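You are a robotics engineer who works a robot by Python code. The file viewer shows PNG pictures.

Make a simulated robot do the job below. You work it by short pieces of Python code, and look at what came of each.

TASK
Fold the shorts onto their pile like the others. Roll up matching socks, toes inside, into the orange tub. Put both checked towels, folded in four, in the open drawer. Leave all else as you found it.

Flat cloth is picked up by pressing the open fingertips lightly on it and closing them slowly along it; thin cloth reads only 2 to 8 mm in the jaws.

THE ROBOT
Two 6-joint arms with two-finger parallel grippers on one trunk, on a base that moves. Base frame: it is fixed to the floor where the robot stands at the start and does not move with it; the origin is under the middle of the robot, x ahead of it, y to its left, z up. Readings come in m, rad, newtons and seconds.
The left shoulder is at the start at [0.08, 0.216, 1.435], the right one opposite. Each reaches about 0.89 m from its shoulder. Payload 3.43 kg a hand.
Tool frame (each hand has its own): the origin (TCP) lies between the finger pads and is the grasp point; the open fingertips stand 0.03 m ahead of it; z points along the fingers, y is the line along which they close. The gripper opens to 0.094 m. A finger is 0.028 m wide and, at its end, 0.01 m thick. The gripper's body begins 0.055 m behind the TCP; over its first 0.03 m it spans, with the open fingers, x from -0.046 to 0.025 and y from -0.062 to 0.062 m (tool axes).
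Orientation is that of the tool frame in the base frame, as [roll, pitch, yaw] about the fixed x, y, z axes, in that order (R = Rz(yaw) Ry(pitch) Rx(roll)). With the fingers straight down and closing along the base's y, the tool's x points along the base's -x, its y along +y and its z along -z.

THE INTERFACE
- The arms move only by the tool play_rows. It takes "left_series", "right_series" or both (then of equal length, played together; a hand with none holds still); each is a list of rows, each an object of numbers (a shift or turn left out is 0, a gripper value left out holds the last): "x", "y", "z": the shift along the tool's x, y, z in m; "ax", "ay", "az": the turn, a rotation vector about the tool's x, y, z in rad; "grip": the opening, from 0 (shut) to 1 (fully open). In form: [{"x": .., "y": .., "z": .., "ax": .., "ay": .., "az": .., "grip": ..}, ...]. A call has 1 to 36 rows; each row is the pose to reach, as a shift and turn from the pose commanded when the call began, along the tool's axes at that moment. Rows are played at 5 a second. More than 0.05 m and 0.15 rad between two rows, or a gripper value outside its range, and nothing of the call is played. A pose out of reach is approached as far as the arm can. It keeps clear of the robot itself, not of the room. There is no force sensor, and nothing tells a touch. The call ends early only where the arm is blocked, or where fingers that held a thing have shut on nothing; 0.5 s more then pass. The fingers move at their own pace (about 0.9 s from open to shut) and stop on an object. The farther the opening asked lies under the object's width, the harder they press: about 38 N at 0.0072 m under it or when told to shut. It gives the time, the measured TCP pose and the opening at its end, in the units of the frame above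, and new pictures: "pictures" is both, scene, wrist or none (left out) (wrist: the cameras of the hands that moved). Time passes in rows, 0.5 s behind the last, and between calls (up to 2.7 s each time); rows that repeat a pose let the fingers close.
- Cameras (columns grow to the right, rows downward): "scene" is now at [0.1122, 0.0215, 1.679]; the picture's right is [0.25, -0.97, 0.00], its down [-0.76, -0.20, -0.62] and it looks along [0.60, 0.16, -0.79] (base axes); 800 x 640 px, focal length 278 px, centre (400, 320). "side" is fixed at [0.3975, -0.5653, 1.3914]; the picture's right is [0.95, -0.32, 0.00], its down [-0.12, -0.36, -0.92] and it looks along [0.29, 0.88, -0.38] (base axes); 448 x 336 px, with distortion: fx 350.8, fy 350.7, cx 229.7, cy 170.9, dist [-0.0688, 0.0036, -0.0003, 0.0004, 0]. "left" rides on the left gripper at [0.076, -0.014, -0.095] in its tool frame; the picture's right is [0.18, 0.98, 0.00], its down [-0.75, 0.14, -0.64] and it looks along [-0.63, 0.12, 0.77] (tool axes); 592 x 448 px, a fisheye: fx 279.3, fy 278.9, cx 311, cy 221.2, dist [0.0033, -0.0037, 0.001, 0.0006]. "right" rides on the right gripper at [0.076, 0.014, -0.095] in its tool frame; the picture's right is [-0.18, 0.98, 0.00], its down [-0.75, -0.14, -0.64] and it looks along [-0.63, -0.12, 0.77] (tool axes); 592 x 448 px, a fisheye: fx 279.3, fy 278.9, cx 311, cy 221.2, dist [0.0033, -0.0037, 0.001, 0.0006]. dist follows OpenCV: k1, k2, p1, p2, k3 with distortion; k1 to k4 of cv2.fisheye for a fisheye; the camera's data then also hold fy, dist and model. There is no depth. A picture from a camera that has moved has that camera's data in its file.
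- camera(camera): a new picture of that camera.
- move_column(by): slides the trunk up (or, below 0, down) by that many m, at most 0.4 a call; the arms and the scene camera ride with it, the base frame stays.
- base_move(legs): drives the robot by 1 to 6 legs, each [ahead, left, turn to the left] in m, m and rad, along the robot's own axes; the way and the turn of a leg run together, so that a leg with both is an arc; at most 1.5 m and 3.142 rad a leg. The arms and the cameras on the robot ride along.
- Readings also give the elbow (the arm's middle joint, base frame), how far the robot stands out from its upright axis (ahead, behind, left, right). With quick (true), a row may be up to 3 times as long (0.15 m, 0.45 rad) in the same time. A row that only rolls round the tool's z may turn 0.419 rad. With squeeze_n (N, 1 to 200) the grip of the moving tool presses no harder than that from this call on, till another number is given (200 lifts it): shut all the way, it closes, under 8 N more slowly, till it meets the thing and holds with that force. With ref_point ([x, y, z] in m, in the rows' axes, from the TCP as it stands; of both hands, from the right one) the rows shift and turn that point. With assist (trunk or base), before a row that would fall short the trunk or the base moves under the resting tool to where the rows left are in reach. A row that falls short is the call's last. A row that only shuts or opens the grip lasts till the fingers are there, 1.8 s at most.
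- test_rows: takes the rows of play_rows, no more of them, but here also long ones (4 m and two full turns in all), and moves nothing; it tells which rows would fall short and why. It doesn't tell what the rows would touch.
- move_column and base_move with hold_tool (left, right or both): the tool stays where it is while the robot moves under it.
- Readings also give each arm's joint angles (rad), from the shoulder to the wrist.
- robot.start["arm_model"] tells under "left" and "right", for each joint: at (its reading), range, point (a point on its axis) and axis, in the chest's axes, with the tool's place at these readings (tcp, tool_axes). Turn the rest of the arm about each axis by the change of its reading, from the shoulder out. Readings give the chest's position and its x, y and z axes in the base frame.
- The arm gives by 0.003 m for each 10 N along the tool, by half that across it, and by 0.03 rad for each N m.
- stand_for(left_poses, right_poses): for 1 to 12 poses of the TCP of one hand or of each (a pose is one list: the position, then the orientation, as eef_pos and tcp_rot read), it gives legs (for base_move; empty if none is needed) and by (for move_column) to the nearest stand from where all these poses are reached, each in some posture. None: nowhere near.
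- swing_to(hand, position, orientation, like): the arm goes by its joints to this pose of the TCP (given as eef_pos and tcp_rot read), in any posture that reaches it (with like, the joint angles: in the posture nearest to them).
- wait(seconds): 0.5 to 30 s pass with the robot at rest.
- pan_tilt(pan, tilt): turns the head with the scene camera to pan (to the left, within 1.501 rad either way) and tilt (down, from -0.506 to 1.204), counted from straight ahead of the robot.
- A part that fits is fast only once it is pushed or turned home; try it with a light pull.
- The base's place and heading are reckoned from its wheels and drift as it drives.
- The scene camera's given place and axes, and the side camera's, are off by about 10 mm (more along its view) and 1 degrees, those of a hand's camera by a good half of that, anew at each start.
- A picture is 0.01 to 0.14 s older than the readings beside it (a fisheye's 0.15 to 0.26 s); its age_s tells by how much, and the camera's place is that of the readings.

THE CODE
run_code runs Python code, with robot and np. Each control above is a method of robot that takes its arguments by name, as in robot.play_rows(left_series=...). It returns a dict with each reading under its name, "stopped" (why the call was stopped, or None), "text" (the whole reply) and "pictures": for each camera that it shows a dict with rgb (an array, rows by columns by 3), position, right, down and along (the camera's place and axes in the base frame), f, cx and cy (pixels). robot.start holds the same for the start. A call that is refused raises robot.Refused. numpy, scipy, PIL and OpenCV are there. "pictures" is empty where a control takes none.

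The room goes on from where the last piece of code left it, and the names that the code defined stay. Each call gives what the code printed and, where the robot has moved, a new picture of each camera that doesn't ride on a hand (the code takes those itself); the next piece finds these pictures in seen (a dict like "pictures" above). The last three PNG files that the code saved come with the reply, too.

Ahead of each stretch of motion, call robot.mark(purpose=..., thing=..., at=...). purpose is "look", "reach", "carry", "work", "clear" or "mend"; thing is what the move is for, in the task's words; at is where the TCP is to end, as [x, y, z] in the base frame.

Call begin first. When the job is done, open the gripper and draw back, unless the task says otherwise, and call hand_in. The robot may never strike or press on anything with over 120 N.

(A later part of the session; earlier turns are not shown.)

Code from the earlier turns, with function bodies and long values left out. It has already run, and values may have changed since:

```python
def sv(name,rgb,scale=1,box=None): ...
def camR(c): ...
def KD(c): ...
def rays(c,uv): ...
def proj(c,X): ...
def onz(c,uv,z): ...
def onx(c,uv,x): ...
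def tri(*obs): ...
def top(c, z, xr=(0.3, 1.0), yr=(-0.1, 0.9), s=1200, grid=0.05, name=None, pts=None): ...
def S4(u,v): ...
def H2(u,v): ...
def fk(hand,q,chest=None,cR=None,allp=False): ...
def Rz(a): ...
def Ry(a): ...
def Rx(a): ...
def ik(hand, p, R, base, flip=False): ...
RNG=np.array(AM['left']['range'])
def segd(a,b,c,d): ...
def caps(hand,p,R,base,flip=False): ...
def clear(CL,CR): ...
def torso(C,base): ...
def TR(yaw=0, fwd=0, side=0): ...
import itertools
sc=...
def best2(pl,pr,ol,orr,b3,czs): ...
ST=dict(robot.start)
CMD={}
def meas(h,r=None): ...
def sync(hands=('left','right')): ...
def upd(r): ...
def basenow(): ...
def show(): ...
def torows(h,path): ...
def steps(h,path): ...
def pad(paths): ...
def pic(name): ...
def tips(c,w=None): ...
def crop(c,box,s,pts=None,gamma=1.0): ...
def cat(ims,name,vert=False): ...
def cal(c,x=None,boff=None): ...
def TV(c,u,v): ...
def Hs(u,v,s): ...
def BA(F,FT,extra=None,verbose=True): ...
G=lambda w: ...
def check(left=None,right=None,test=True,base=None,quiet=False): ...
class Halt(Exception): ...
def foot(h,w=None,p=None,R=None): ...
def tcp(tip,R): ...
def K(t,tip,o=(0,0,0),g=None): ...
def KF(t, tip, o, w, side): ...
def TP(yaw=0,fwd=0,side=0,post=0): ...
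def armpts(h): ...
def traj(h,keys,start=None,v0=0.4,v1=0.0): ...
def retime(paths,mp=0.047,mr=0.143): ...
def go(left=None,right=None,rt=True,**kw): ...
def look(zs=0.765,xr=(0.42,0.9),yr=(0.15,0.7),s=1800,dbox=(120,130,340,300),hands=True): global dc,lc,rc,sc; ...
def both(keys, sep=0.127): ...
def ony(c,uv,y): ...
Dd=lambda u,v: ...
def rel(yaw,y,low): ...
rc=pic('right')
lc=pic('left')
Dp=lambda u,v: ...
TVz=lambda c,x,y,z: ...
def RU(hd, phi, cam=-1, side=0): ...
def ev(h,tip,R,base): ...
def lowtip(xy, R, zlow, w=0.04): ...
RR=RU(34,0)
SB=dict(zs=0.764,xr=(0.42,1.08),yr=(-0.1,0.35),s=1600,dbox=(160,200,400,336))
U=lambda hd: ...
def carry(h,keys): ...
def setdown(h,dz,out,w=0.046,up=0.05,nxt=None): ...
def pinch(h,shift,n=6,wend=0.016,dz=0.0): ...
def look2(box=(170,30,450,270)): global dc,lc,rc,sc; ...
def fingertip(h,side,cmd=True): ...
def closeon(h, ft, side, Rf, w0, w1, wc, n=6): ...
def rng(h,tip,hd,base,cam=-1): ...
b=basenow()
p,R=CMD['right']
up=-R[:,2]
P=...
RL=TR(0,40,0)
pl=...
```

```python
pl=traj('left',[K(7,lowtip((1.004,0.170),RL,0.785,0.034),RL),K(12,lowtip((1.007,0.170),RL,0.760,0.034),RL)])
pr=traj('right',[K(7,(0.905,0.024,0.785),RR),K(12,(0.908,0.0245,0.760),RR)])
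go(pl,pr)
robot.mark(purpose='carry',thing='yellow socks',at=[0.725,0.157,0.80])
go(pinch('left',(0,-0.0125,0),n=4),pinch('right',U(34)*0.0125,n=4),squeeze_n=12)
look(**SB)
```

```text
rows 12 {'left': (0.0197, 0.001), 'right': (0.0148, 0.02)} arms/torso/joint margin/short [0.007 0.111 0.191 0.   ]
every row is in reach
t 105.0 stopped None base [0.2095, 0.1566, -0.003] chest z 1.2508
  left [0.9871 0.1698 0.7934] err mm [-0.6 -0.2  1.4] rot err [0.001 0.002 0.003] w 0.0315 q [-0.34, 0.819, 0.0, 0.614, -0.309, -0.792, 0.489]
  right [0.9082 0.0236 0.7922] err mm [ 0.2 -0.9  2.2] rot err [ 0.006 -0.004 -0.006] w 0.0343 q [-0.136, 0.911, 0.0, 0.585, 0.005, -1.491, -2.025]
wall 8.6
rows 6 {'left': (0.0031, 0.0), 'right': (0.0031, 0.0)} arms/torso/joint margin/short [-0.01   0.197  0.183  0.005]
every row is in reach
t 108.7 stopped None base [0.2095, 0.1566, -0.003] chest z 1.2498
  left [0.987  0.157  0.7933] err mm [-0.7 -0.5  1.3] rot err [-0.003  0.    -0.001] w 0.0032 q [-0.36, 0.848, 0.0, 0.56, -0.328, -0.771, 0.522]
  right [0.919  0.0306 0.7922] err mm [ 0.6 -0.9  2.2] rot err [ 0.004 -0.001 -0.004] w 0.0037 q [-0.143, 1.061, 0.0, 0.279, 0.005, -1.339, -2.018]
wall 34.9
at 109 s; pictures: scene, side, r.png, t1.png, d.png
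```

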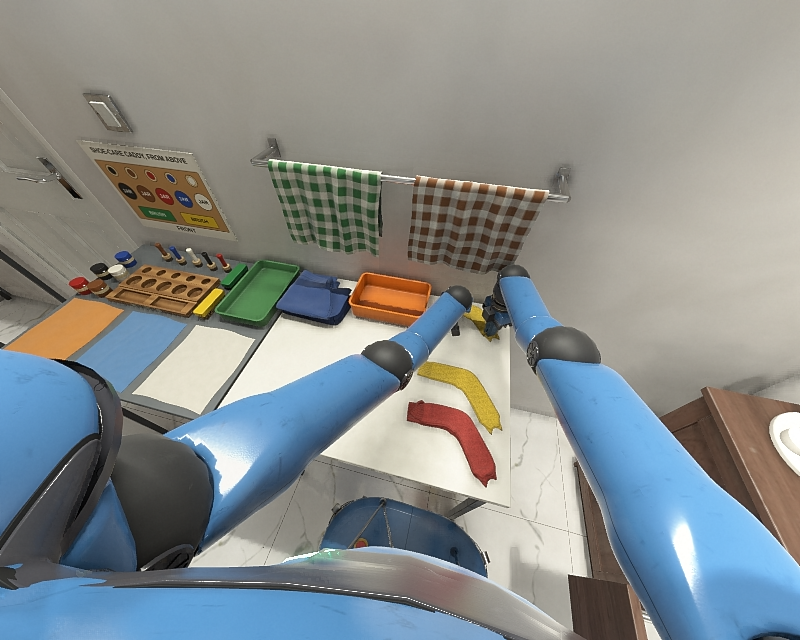

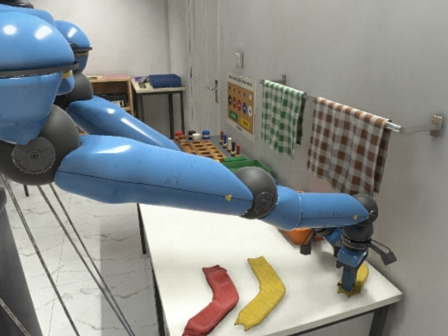

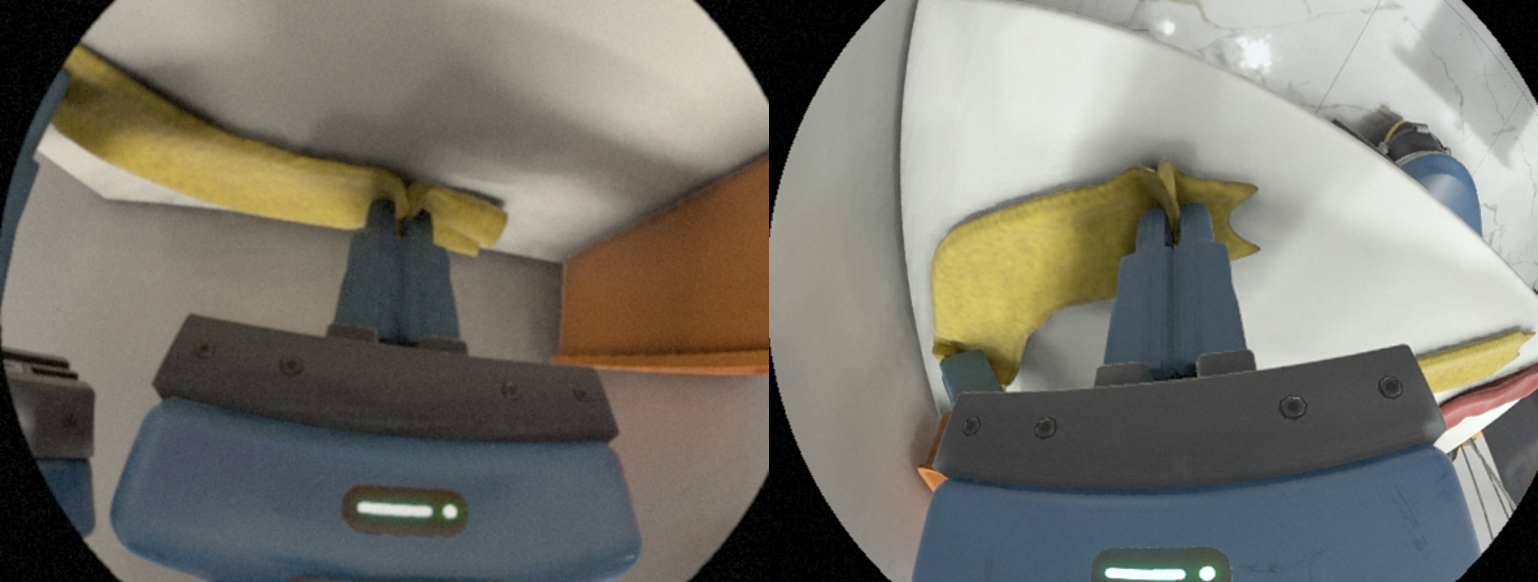

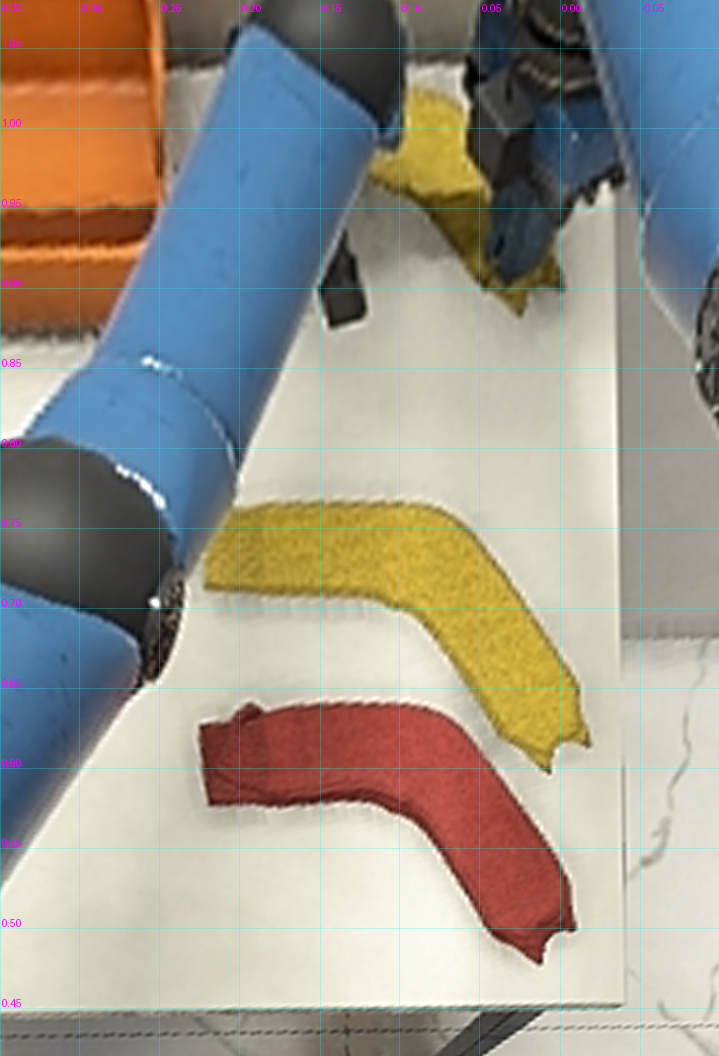

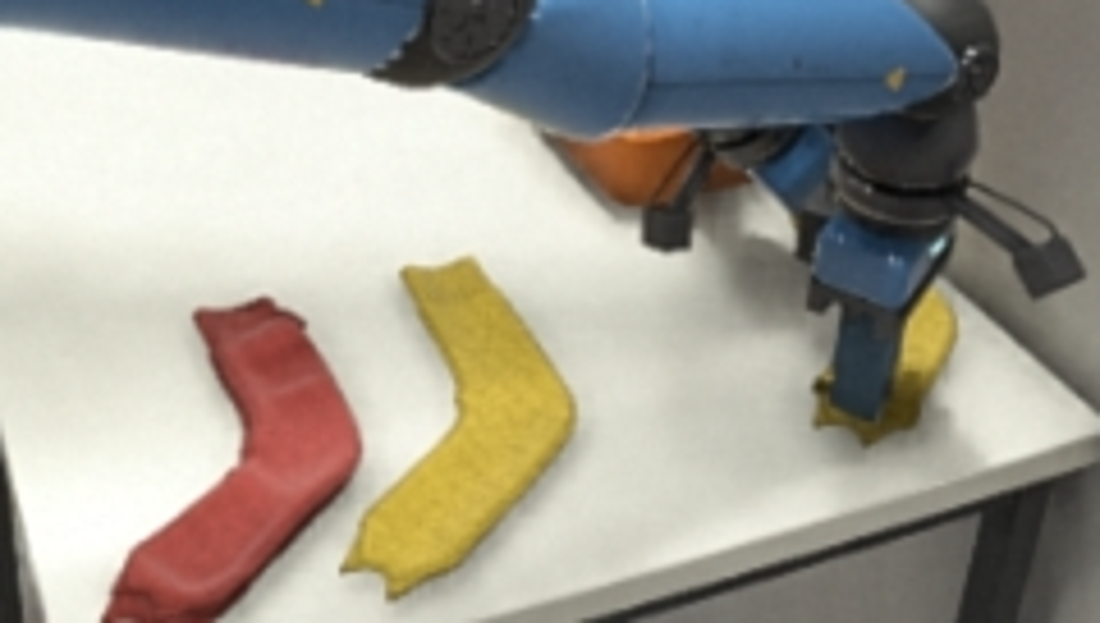

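```python
st={h:CMD[h][0].copy() for h in CMD}
k=[(6,(-0.075,0,0.008))]
go(carry('left',k),carry('right',k))
old=dict(CMD); z0=ST['chest position'][2]
upd(robot.move_column(by=0.05)); dz=ST['chest position'][2]-z0
for h in CMD: CMD[h]=(old[h][0]+[0,0,dz],old[h][1])
show()
def to(h,keys):
    R=CMD[h][1]; return traj(h,[(t,st[h]+np.array(d),R,None) for t,d in keys])
d=np.array([-0.2625,0.001,0])
k=[(10,d-U(34)*0.012+[0,0,0.036]),(16,d+[0,0,0.007])]
def opn(h,P,out,w=0.05):
    q,R,_=P[-1]; out=np.array(out,float)
    for wi in np.linspace(0.014,w,5): P.append((q+out*(wi-0.005)/2,R,G(wi)))
    e=P[-1]; P.append((e[0]+[0,0,0.0004],R,e[2])); return P
pl=opn('left',to('left',k),(0,1,0)); pr=opn('right',to('right',k),-U(34))
pl+=traj('left',[(6,pl[-1][0]+[0,0.01,0.055],pl[-1][1])],start=pl[-1]); pr+=traj('right',[(6,pr[-1][0]+[0,0,0.05],RU(34,7))],start=pr[-1])
go(pl,pr)
look(**SB)
top(cal(rc),0.768,(0.44,0.82),(-0.06,0.26),s=3000,name='d.png',grid=0.02);
```

```text
rows 6 {'left': (0.0175, 0.0), 'right': (0.0175, 0.0)} arms/torso/joint margin/short [-0.01   0.125  0.245  0.   ]
every row is in reach
t 111.3 stopped None base [0.2095, 0.1566, -0.003] chest z 1.2498
  left [0.9122 0.1575 0.7987] err mm [-0.5  0.  -1.3] rot err [-0.001  0.003  0.001] w 0.0032 q [-0.408, 0.525, 0.0, 1.166, -0.297, -1.058, 0.471]
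  right [0.8434 0.0309 0.7971] err mm [ 0.  -0.6 -0.9] rot err [ 0.005  0.001 -0.004] w 0.0037 q [-0.164, 0.621, 0.0, 1.147, 0.005, -1.766, -1.995]
wall 14.1
t 112.5 stopped None base [0.2095, 0.1566, -0.003] chest z 1.2999
  left [0.9125 0.1571 0.8482] err mm [-0.2 -0.4 -1.9] rot err [-0.001  0.003  0.001] w 0.0032 q [-0.41, 0.527, 0.0, 1.162, -0.297, -1.056, 0.473]
  right [0.8435 0.0303 0.8465] err mm [ 0.1 -1.2 -1.6] rot err [ 0.005  0.001 -0.004] w 0.0037 q [-0.162, 0.621, 0.0, 1.145, 0.005, -1.766, -1.997]
rows 28 {'left': (0.0268, 0.0), 'right': (0.0268, 0.028)} arms/torso/joint margin/short [-0.01   0.023  0.025  0.   ]
every row is in reach
t 118.6 stopped None base [0.2095, 0.1566, -0.003] chest z 1.2999
  left [0.7248 0.1907 0.8538] err mm [-0.4 -0.3 -0.6] rot err [-0.001  0.005  0.001] w 0.0503 q [-0.534, 0.009, 0.0, 1.911, -0.342, -1.314, 0.52]
  right [0.6368 0.0199 0.8465] err mm [-0.4 -0.  -0.9] rot err [ 0.001  0.007 -0.004] w 0.0498 q [-0.202, -0.009, 0.0, 2.056, 0.052, -1.941, -1.936]
wall 39.0
at 119 s; pictures: scene, side, r.png, t1.png, d.png
```

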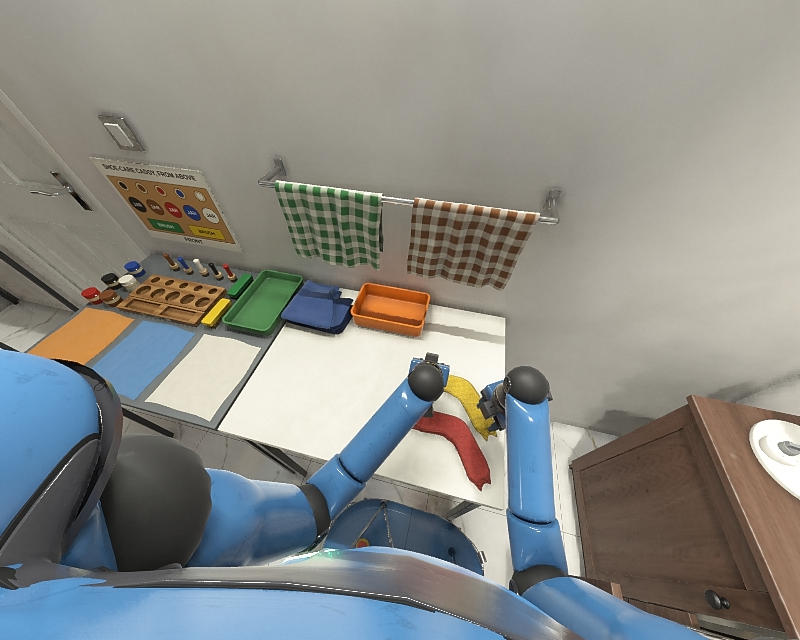

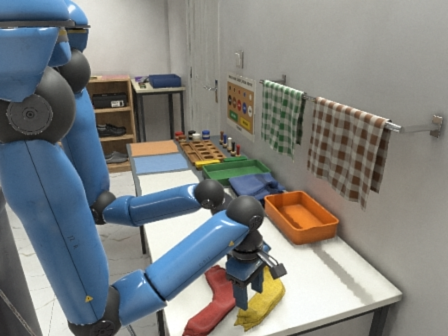

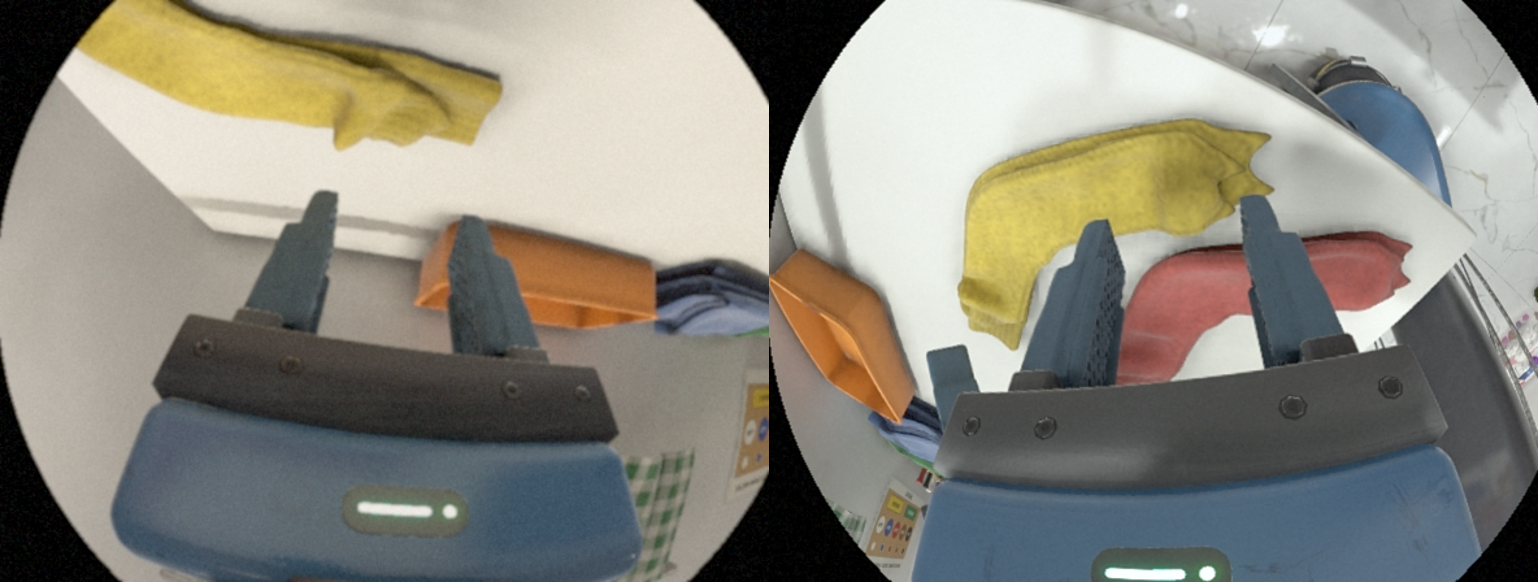

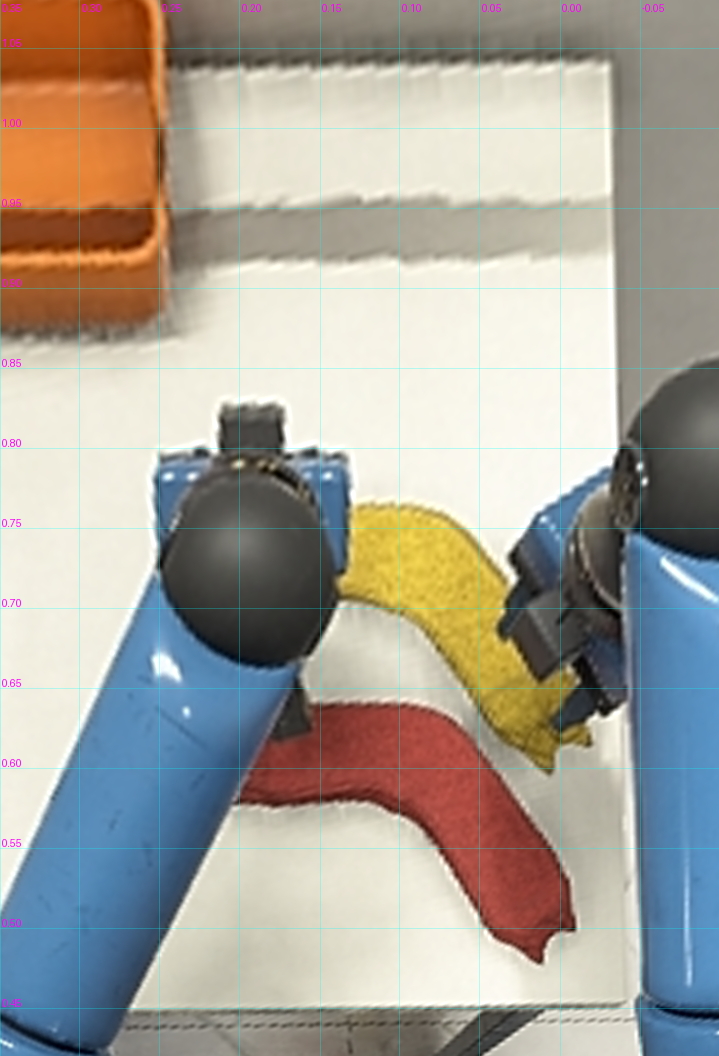

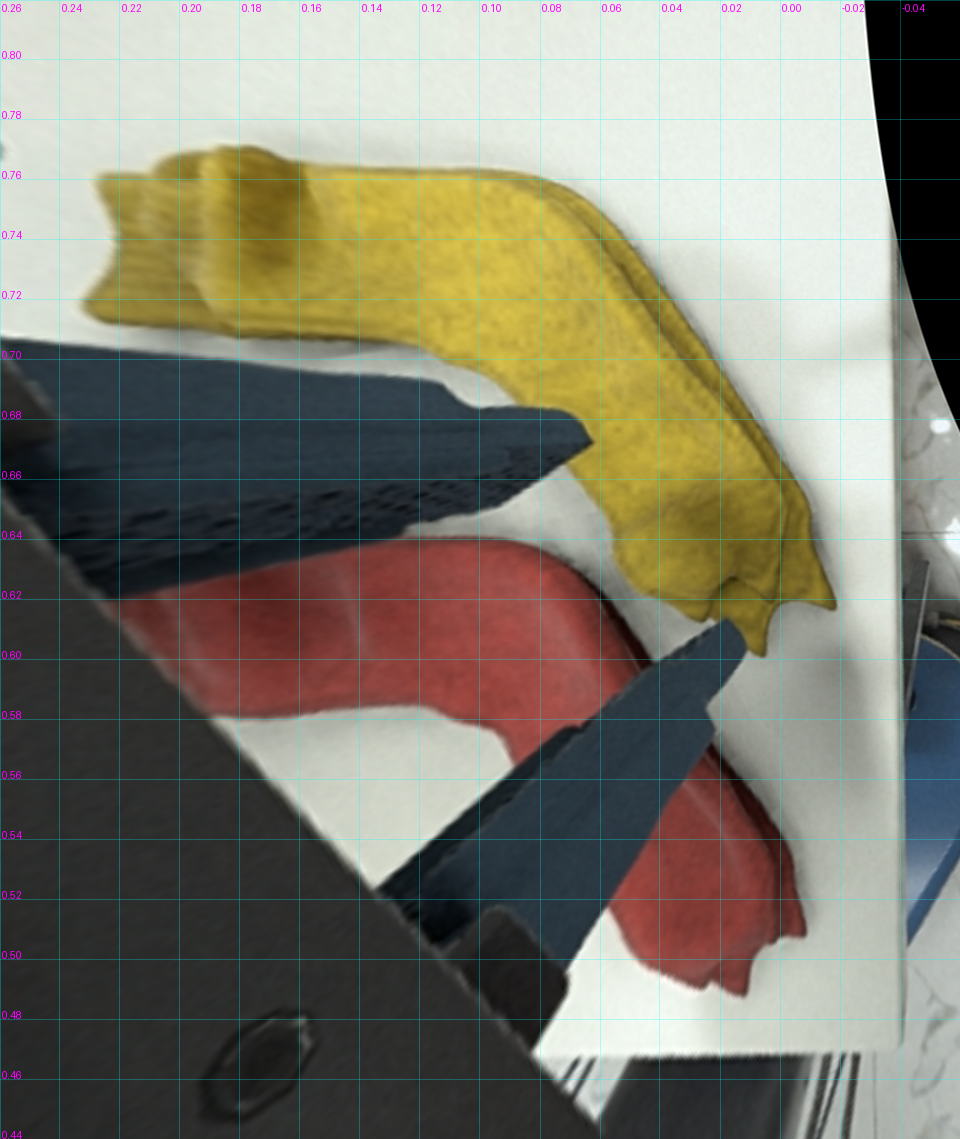

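```python
def drive(legs,**kw):
    r=upd(robot.base_move(legs=legs,**kw)); print([l for l in r['text'].split('\n') if l.split(':')[0] not in r],r['stopped']); sync(); show()
def column(by,**kw):
    r=upd(robot.move_column(by=by,**kw)); print([l for l in r['text'].split('\n') if l.split(':')[0] not in r],r['stopped']); sync(); show()
robot.mark(purpose='reach',thing='red socks',at=[0.51,0.02,0.80])
drive([[-0.008,0.325,0]]); column(0.075)
look(0.768,(0.42,0.85),(-0.08,0.3),s=2600,dbox=(160,230,320,336))
```

```text
[] None
t 121.5 stopped None base [0.2088, 0.4763, 0.0] chest z 1.2999
  left [0.7208 0.5179 0.8535] err mm [0. 0. 0.] rot err [0. 0. 0.] w 0.0503 q [-0.538, 0.01, 0.0, 1.908, -0.347, -1.316, 0.52]
  right [0.6337 0.3475 0.8471] err mm [0. 0. 0.] rot err [0. 0. 0.] w 0.0498 q [-0.204, -0.007, 0.0, 2.056, 0.052, -1.943, -1.934]
[] None
t 122.9 stopped None base [0.2087, 0.4762, -0.002] chest z 1.3752
  left [0.7209 0.5169 0.9281] err mm [0. 0. 0.] rot err [0. 0. 0.] w 0.0503 q [-0.536, 0.01, 0.0, 1.906, -0.349, -1.312, 0.52]
  right [0.6332 0.3461 0.9215] err mm [0. 0. 0.] rot err [0. 0. 0.] w 0.0498 q [-0.202, -0.009, 0.0, 2.056, 0.052, -1.941, -1.936]
at 123 s; pictures: scene, side, r.png, t1.png, d.png
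```

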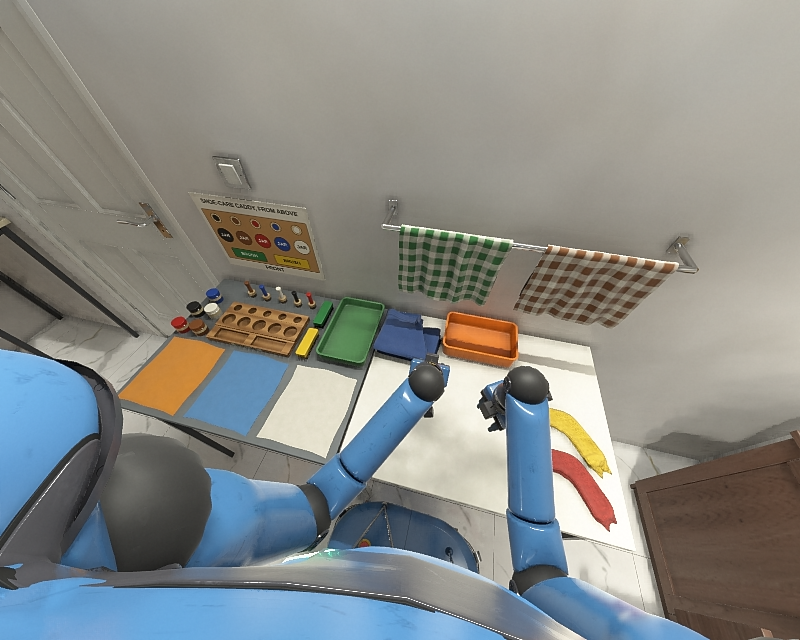

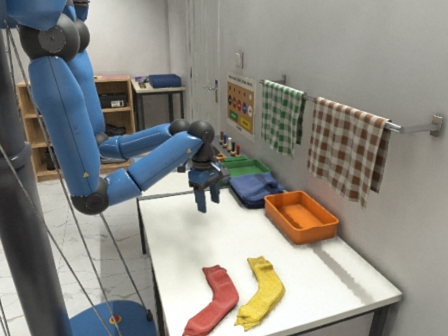

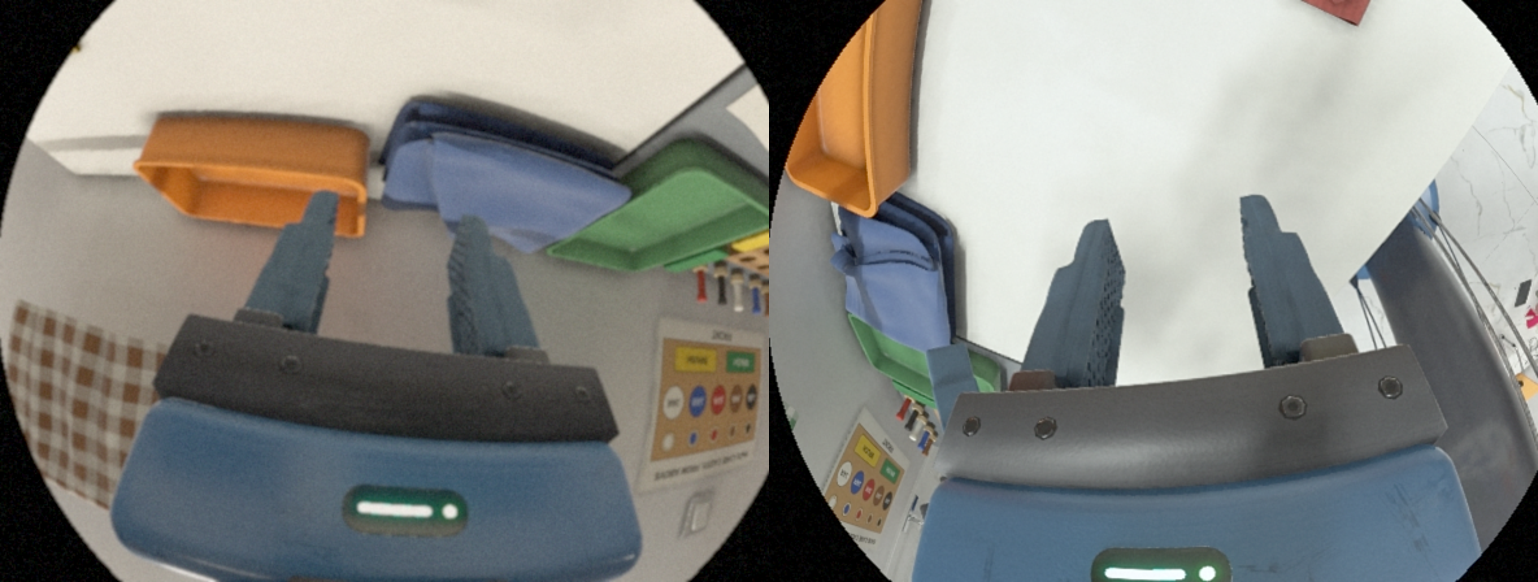

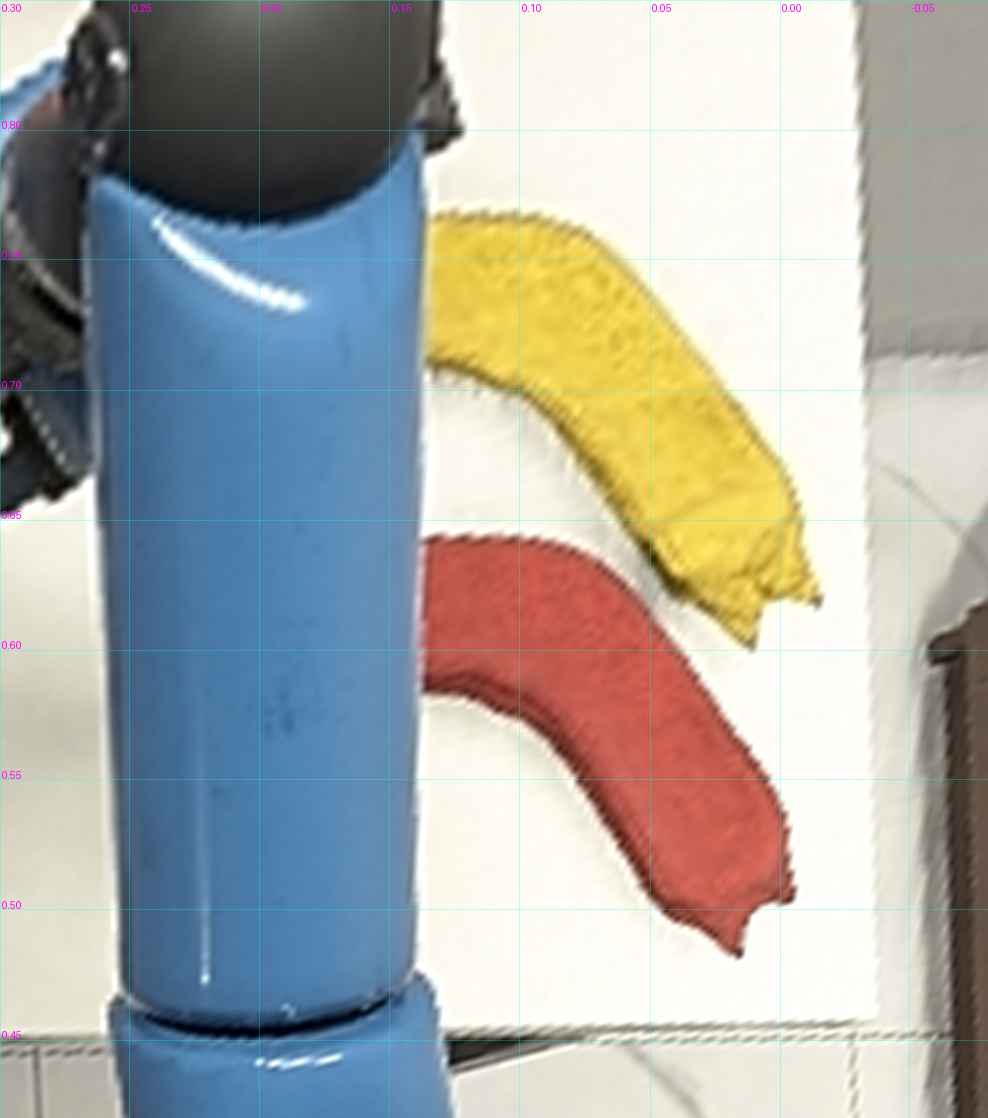

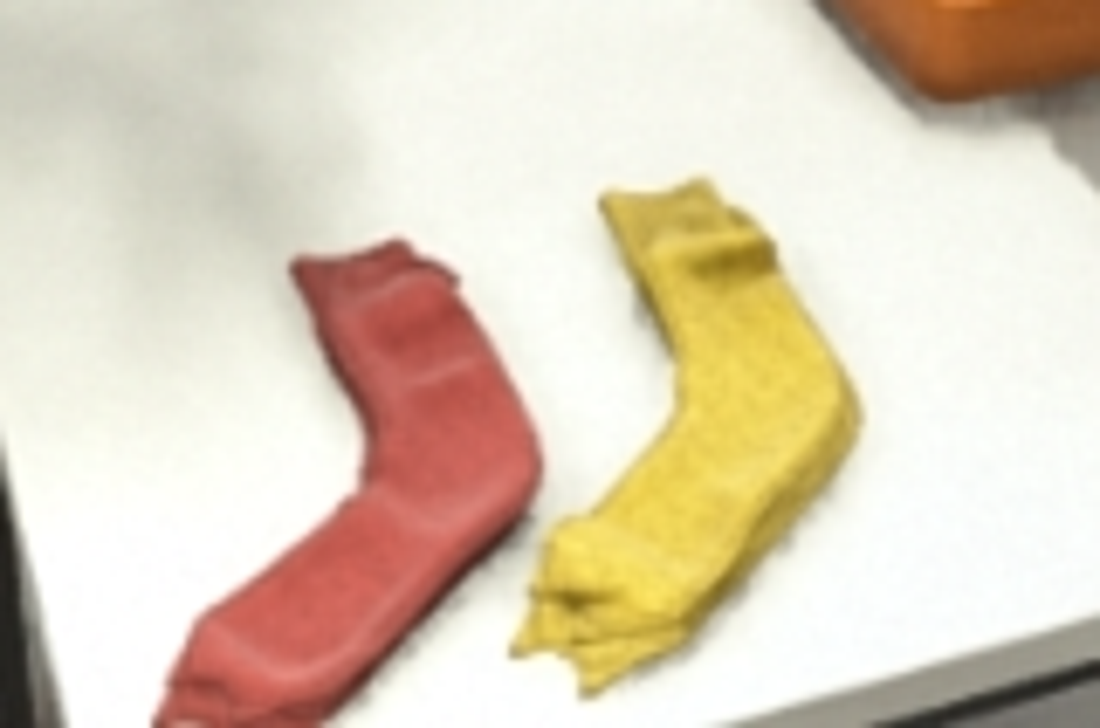

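```python
toe=np.array([0.492,0.005,0]); c=toe+U(34)*0.019
pr=traj('right',[K(8,(0.56,0.14,0.85),RU(34,3),G(0.052)),K(15,(c[0],c[1],0.79),RU(34,3))])
go(None,pr)
def look2(box=(130,30,490,290),xr=(0.42,0.72),yr=(-0.06,0.26),z=0.768):
    global rc,lc,dc,sc
    rc=pic('right'); dc=pic('side'); sc=pic('scene')
    crop(rc,box,3.2,None,0.7).save('r.png')
    top(cal(rc),z,xr,yr,s=3000,name='t1.png',grid=0.02,pts=foot('right'))
    u,v=proj(cal(dc),[meas('right')[0]])[0]; u=int(u); v=min(int(v),336-50)
    a,b=proj(cal(sc),[meas('right')[0]])[0].astype(int)
    cat([crop(dc,(u-60,v-50,u+60,v+50),6,None,0.7),crop(sc,(a-70,b-60,a+50,b+40),6,None,0.7)],'d.png')
look2()
```

```text
rows 15 {'right': (0.0333, 0.011)} arms/torso/joint margin/short [ 0.053  0.013 -0.033  0.   ]
right hand would fall short: row 15 (row 15: joint 6 at its end (1 is at the shoulder); short by 0.007 m and 0.0 rad; no clear posture reaches the last pose from here; it does with the base 0.1 m ahead and 0.0 to the left; it does with the tool turned by [0.14, -0.209, 0.0] rad about the base axes; with assist the robot looks for a place from which the rows are in reach)
Traceback (most recent call last):
  File "code57", line 4, in <module>
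    go(None,pr)
    ~~^^^^^^^^^
  File "code29", line 21, in go
    return _go(p.get('left'),p.get('right'),**kw)
  File "code14", line 24, in go
    if not force and not check(left,right): raise Halt('check failed')
                                            ^^^^^^^^^^^^^^^^^^^^^^^^^^
Halt: check failed
at 123 s; pictures: scene, side
```

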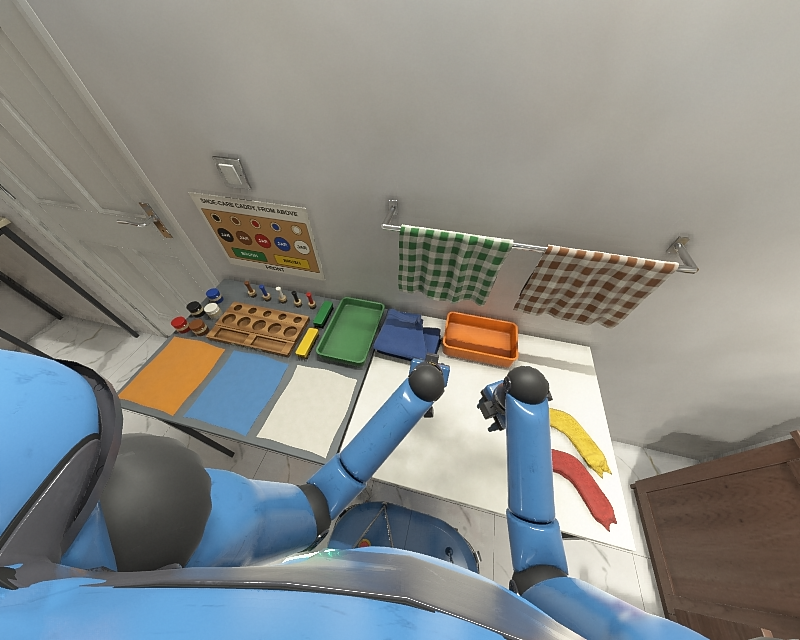

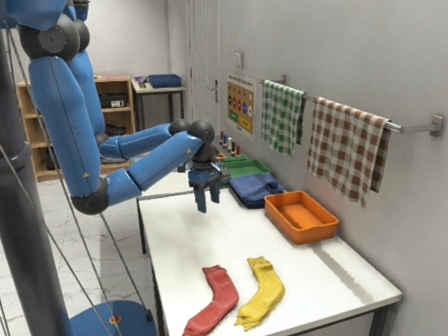

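```python
RV=lambda hd,ph,side=0: RU(hd,ph,1,side)
pr=traj('right',[K(6,(0.60,0.26,0.88),TP(75,3,0),G(0.052)),K(12,(0.56,0.14,0.85),TP(30)),K(18,(0.52,0.045,0.815),TP(-18)),K(24,(c[0],c[1],0.79),RV(34,3))])
go(None,pr)
look2()
```

```text
rows 25 {'right': (0.0224, 0.14)} arms/torso/joint margin/short [0.047 0.018 0.045 0.   ]
every row is in reach
t 128.4 stopped None base [0.2088, 0.4762, -0.002] chest z 1.3752
  left [0.7207 0.5168 0.9285] err mm [-0.2 -0.1  0.4] rot err [0.    0.    0.002] w 0.0503 q [-0.538, 0.01, 0.0, 1.908, -0.349, -1.314, 0.52]
  right [0.5069 0.0152 0.8202] err mm [0.4 0.5 0.2] rot err [-0.    -0.003  0.004] w 0.0527 q [0.885, -0.073, 0.0, 1.805, 0.054, -1.723, 0.101]
wall 4.3
at 128 s; pictures: scene, side, r.png, l.png
```

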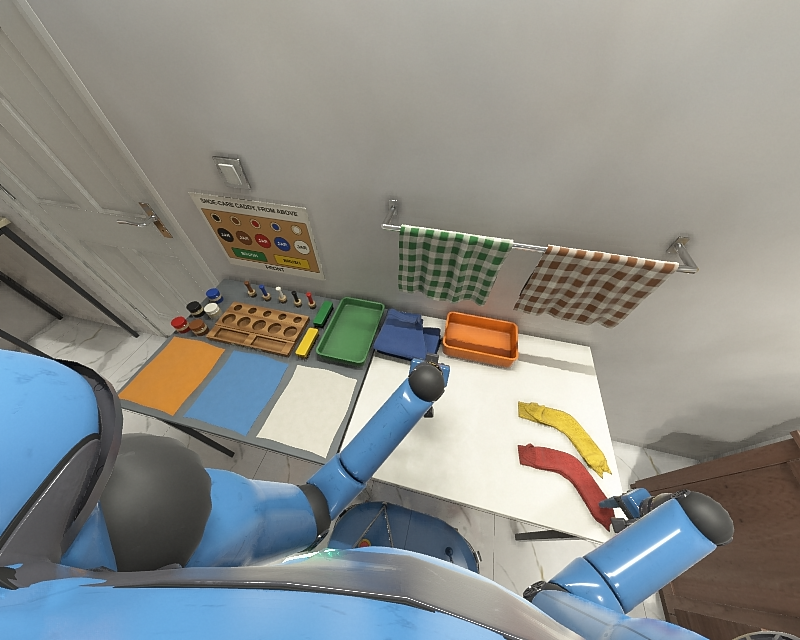

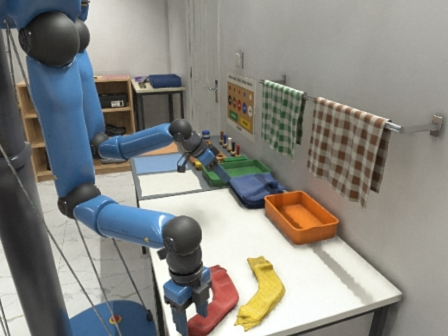

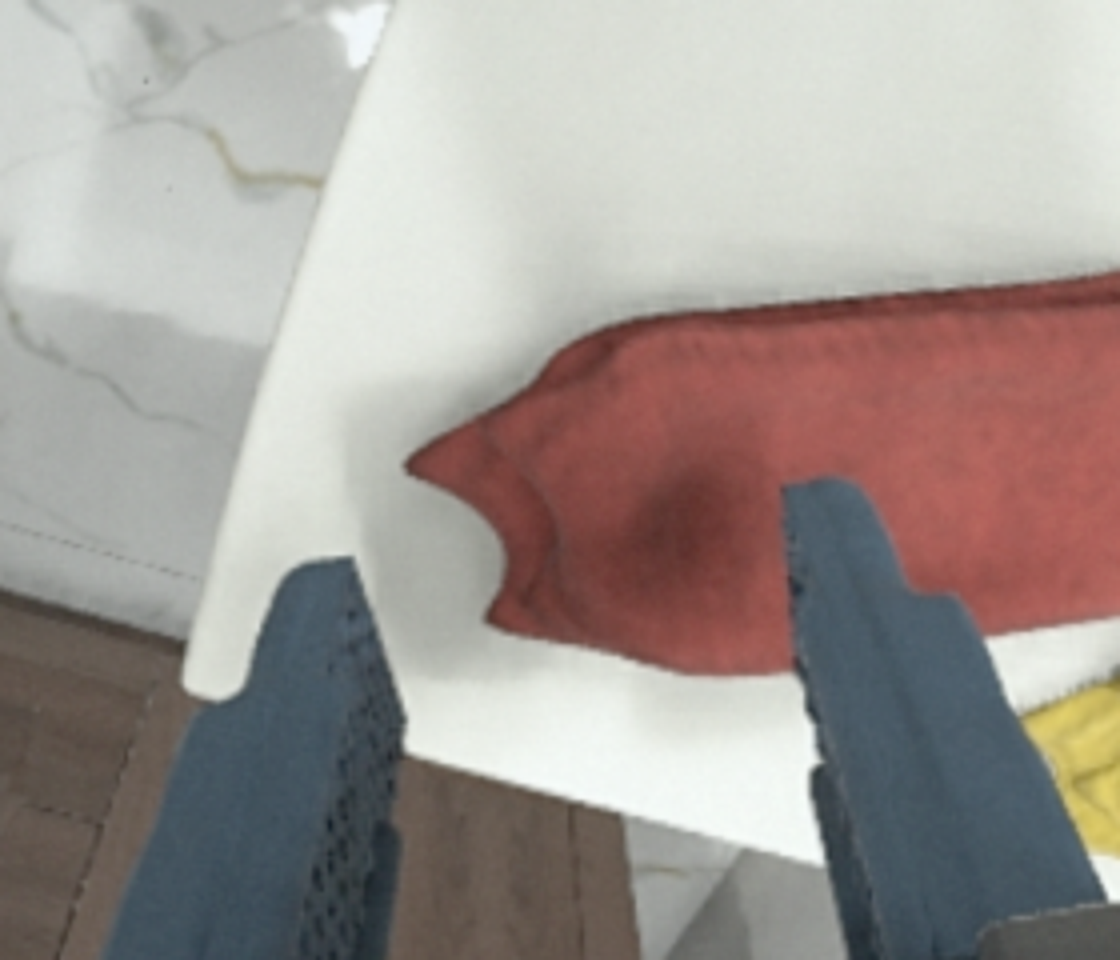

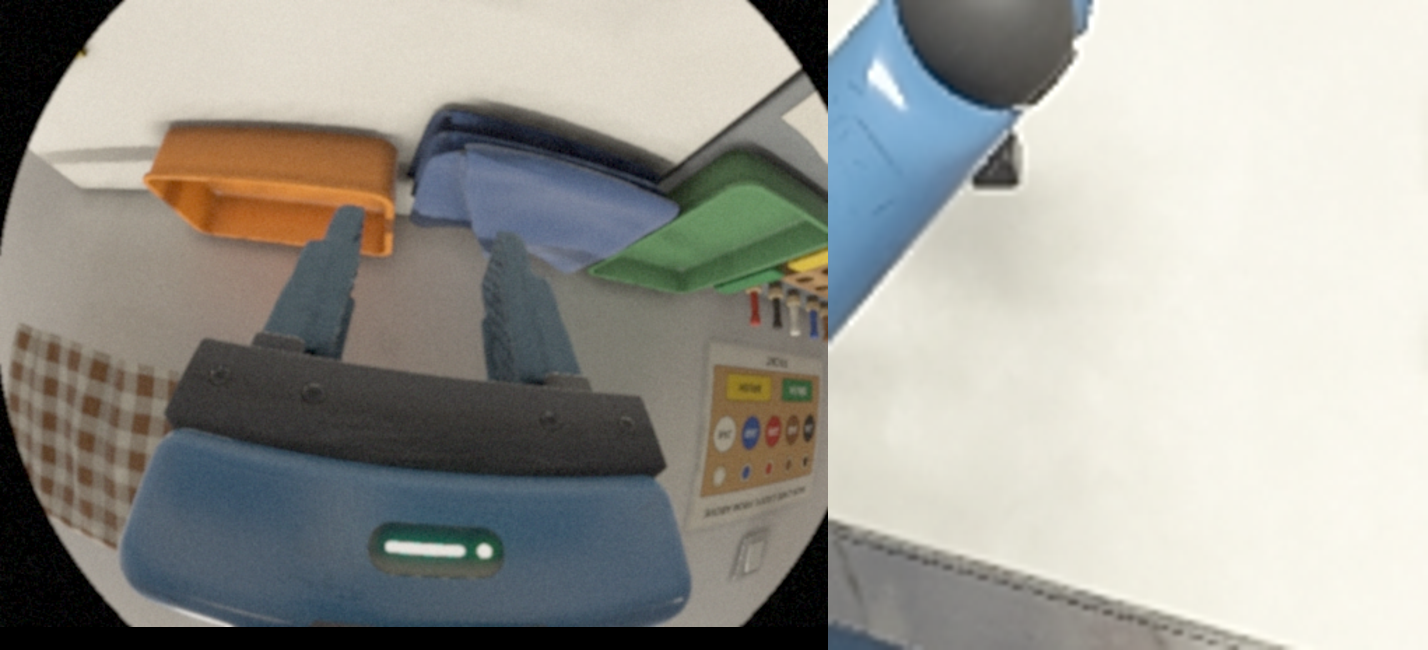

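```python
def look2(box=(130,30,490,290),xr=(0.42,0.72),yr=(-0.06,0.26),z=0.768):
    global rc,lc,dc,sc
    rc=pic('right'); dc=pic('side'); sc=pic('scene')
    crop(rc,box,3.2,None,0.7).save('r.png')
    top(cal(rc),z,xr,yr,s=3000,name='t1.png',grid=0.02,pts=foot('right'))
    u,v=proj(cal(dc),[meas('right')[0]])[0]; u=int(u); v=min(int(v),336-50)
    a,b=proj(cal(sc),[meas('right')[0]])[0].astype(int)
    cat([crop(dc,(u-60,v-50,u+60,v+50),6,None,0.7),crop(sc,(a-70,b-60,a+50,b+40),6,None,0.7)],'d.png')
look2(z=0.765)
```

```text
at 128 s; pictures: r.png, t1.png, d.png
```

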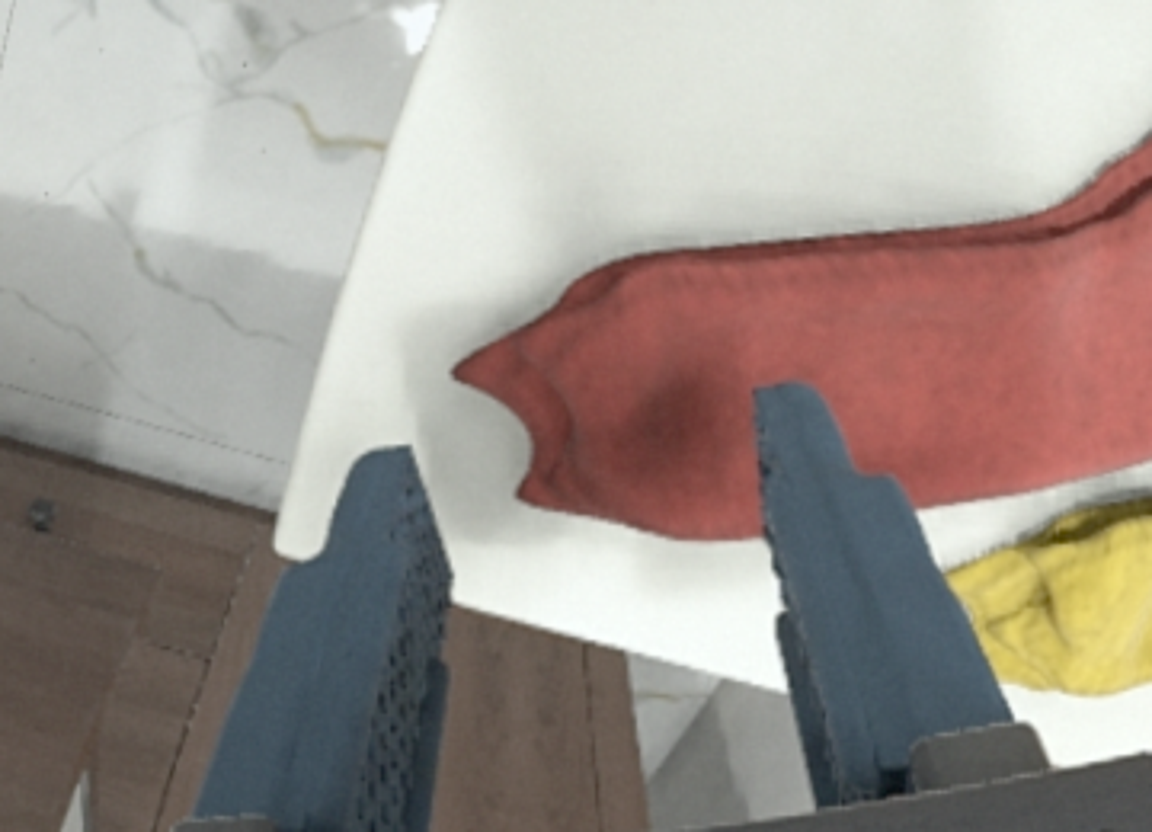

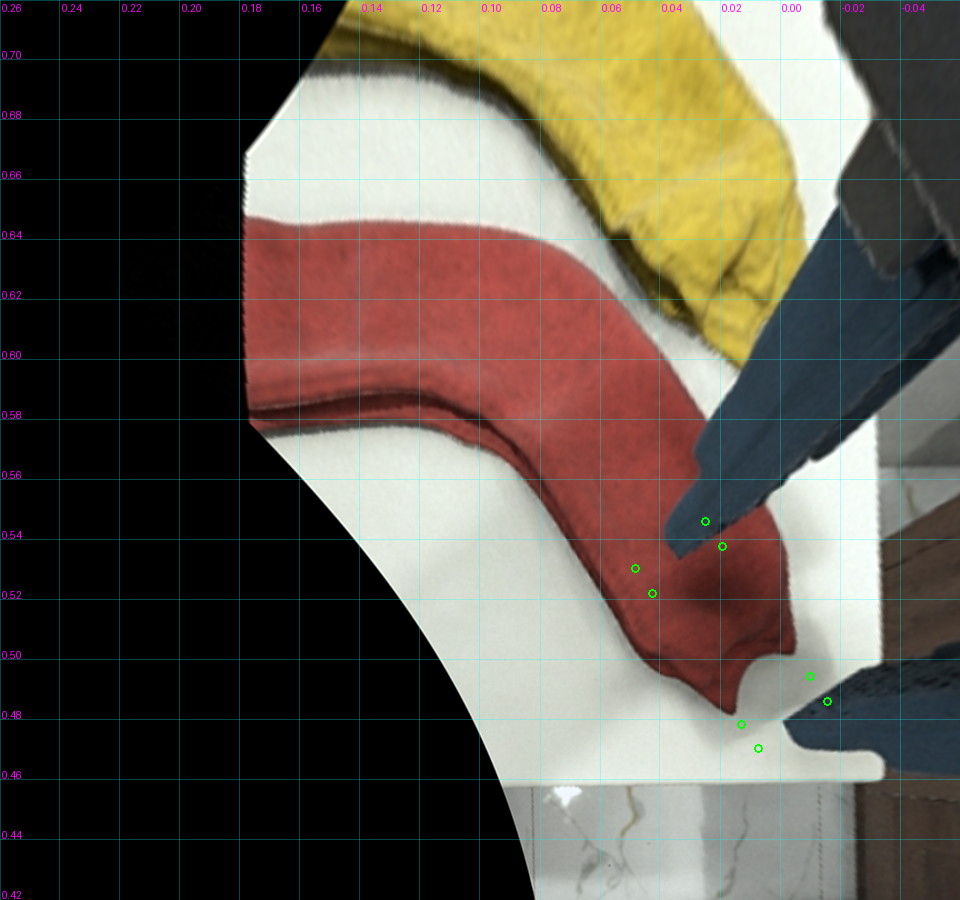

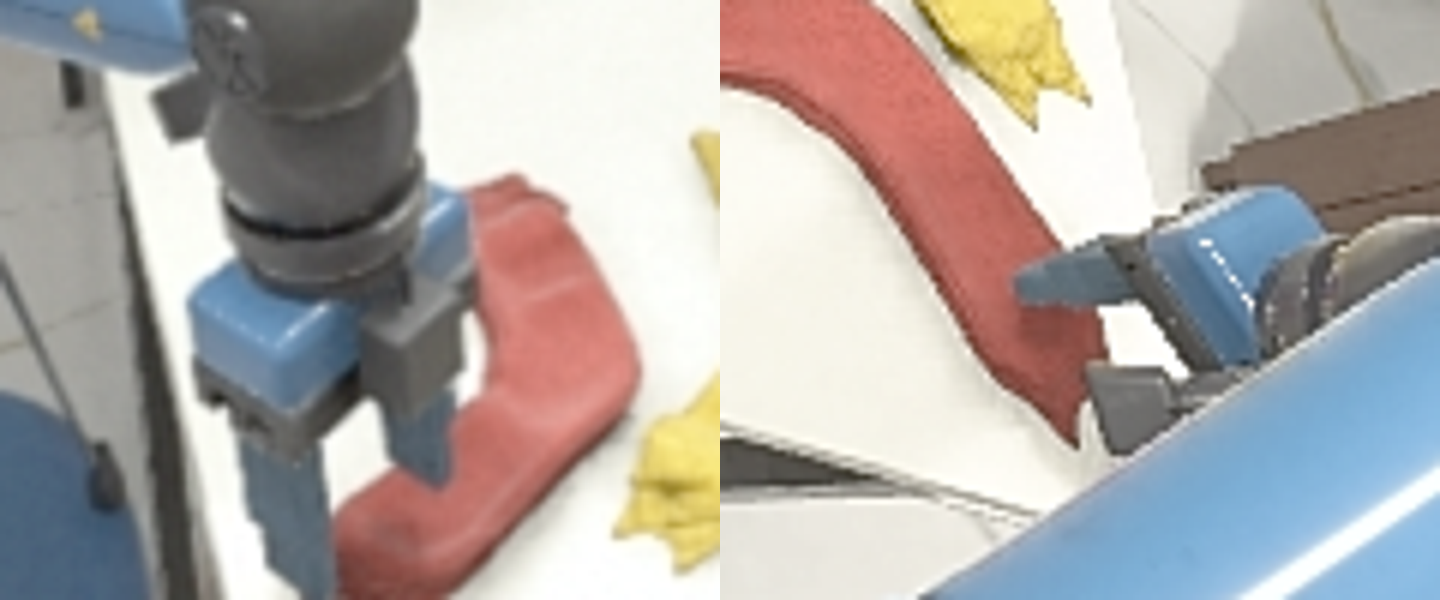

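```python
def KR(t,ft,hd,ph,w,side=1,g=None):
    # key by the front (side=1) or back (side=-1) fingertip's inner edge
    R=RV(hd,ph); return (t,np.array(ft,float)-0.03*R[:,2]-side*w/2*R[:,1],R,G(w) if g is None else g)
ft=toe+U(34)*0.040; ft[2]=0.7625
P=traj('right',[KR(6,ft,34,3,0.052)])
P+=closeon('right',ft,1,lambda f:RV(34,3+6*f*f),0.052,0.016,0.005,n=6)
robot.mark(purpose='work',thing='red socks',at=list(ft+[0,0,0.03]))
go(None,P,squeeze_n=20)
look2()
```

```text
rows 14 {'right': (0.0068, 0.032)} arms/torso/joint margin/short [0.255 0.037 0.295 0.   ]
every row is in reach
t 132.2 stopped None base [0.2088, 0.4762, -0.002] chest z 1.3752
  left [0.7206 0.5172 0.9286] err mm [-0.3  0.3  0.5] rot err [-0.002 -0.     0.001] w 0.0503 q [-0.538, 0.01, 0.0, 1.908, -0.349, -1.314, 0.52]
  right [0.5181 0.0226 0.7931] err mm [1.1 0.8 1.8] rot err [ 0.    -0.004 -0.   ] w 0.0055 q [0.909, -0.073, 0.0, 1.71, 0.161, -1.625, 0.079]
wall 30.2
at 132 s; pictures: scene, side, r.png, t1.png, d.png
```

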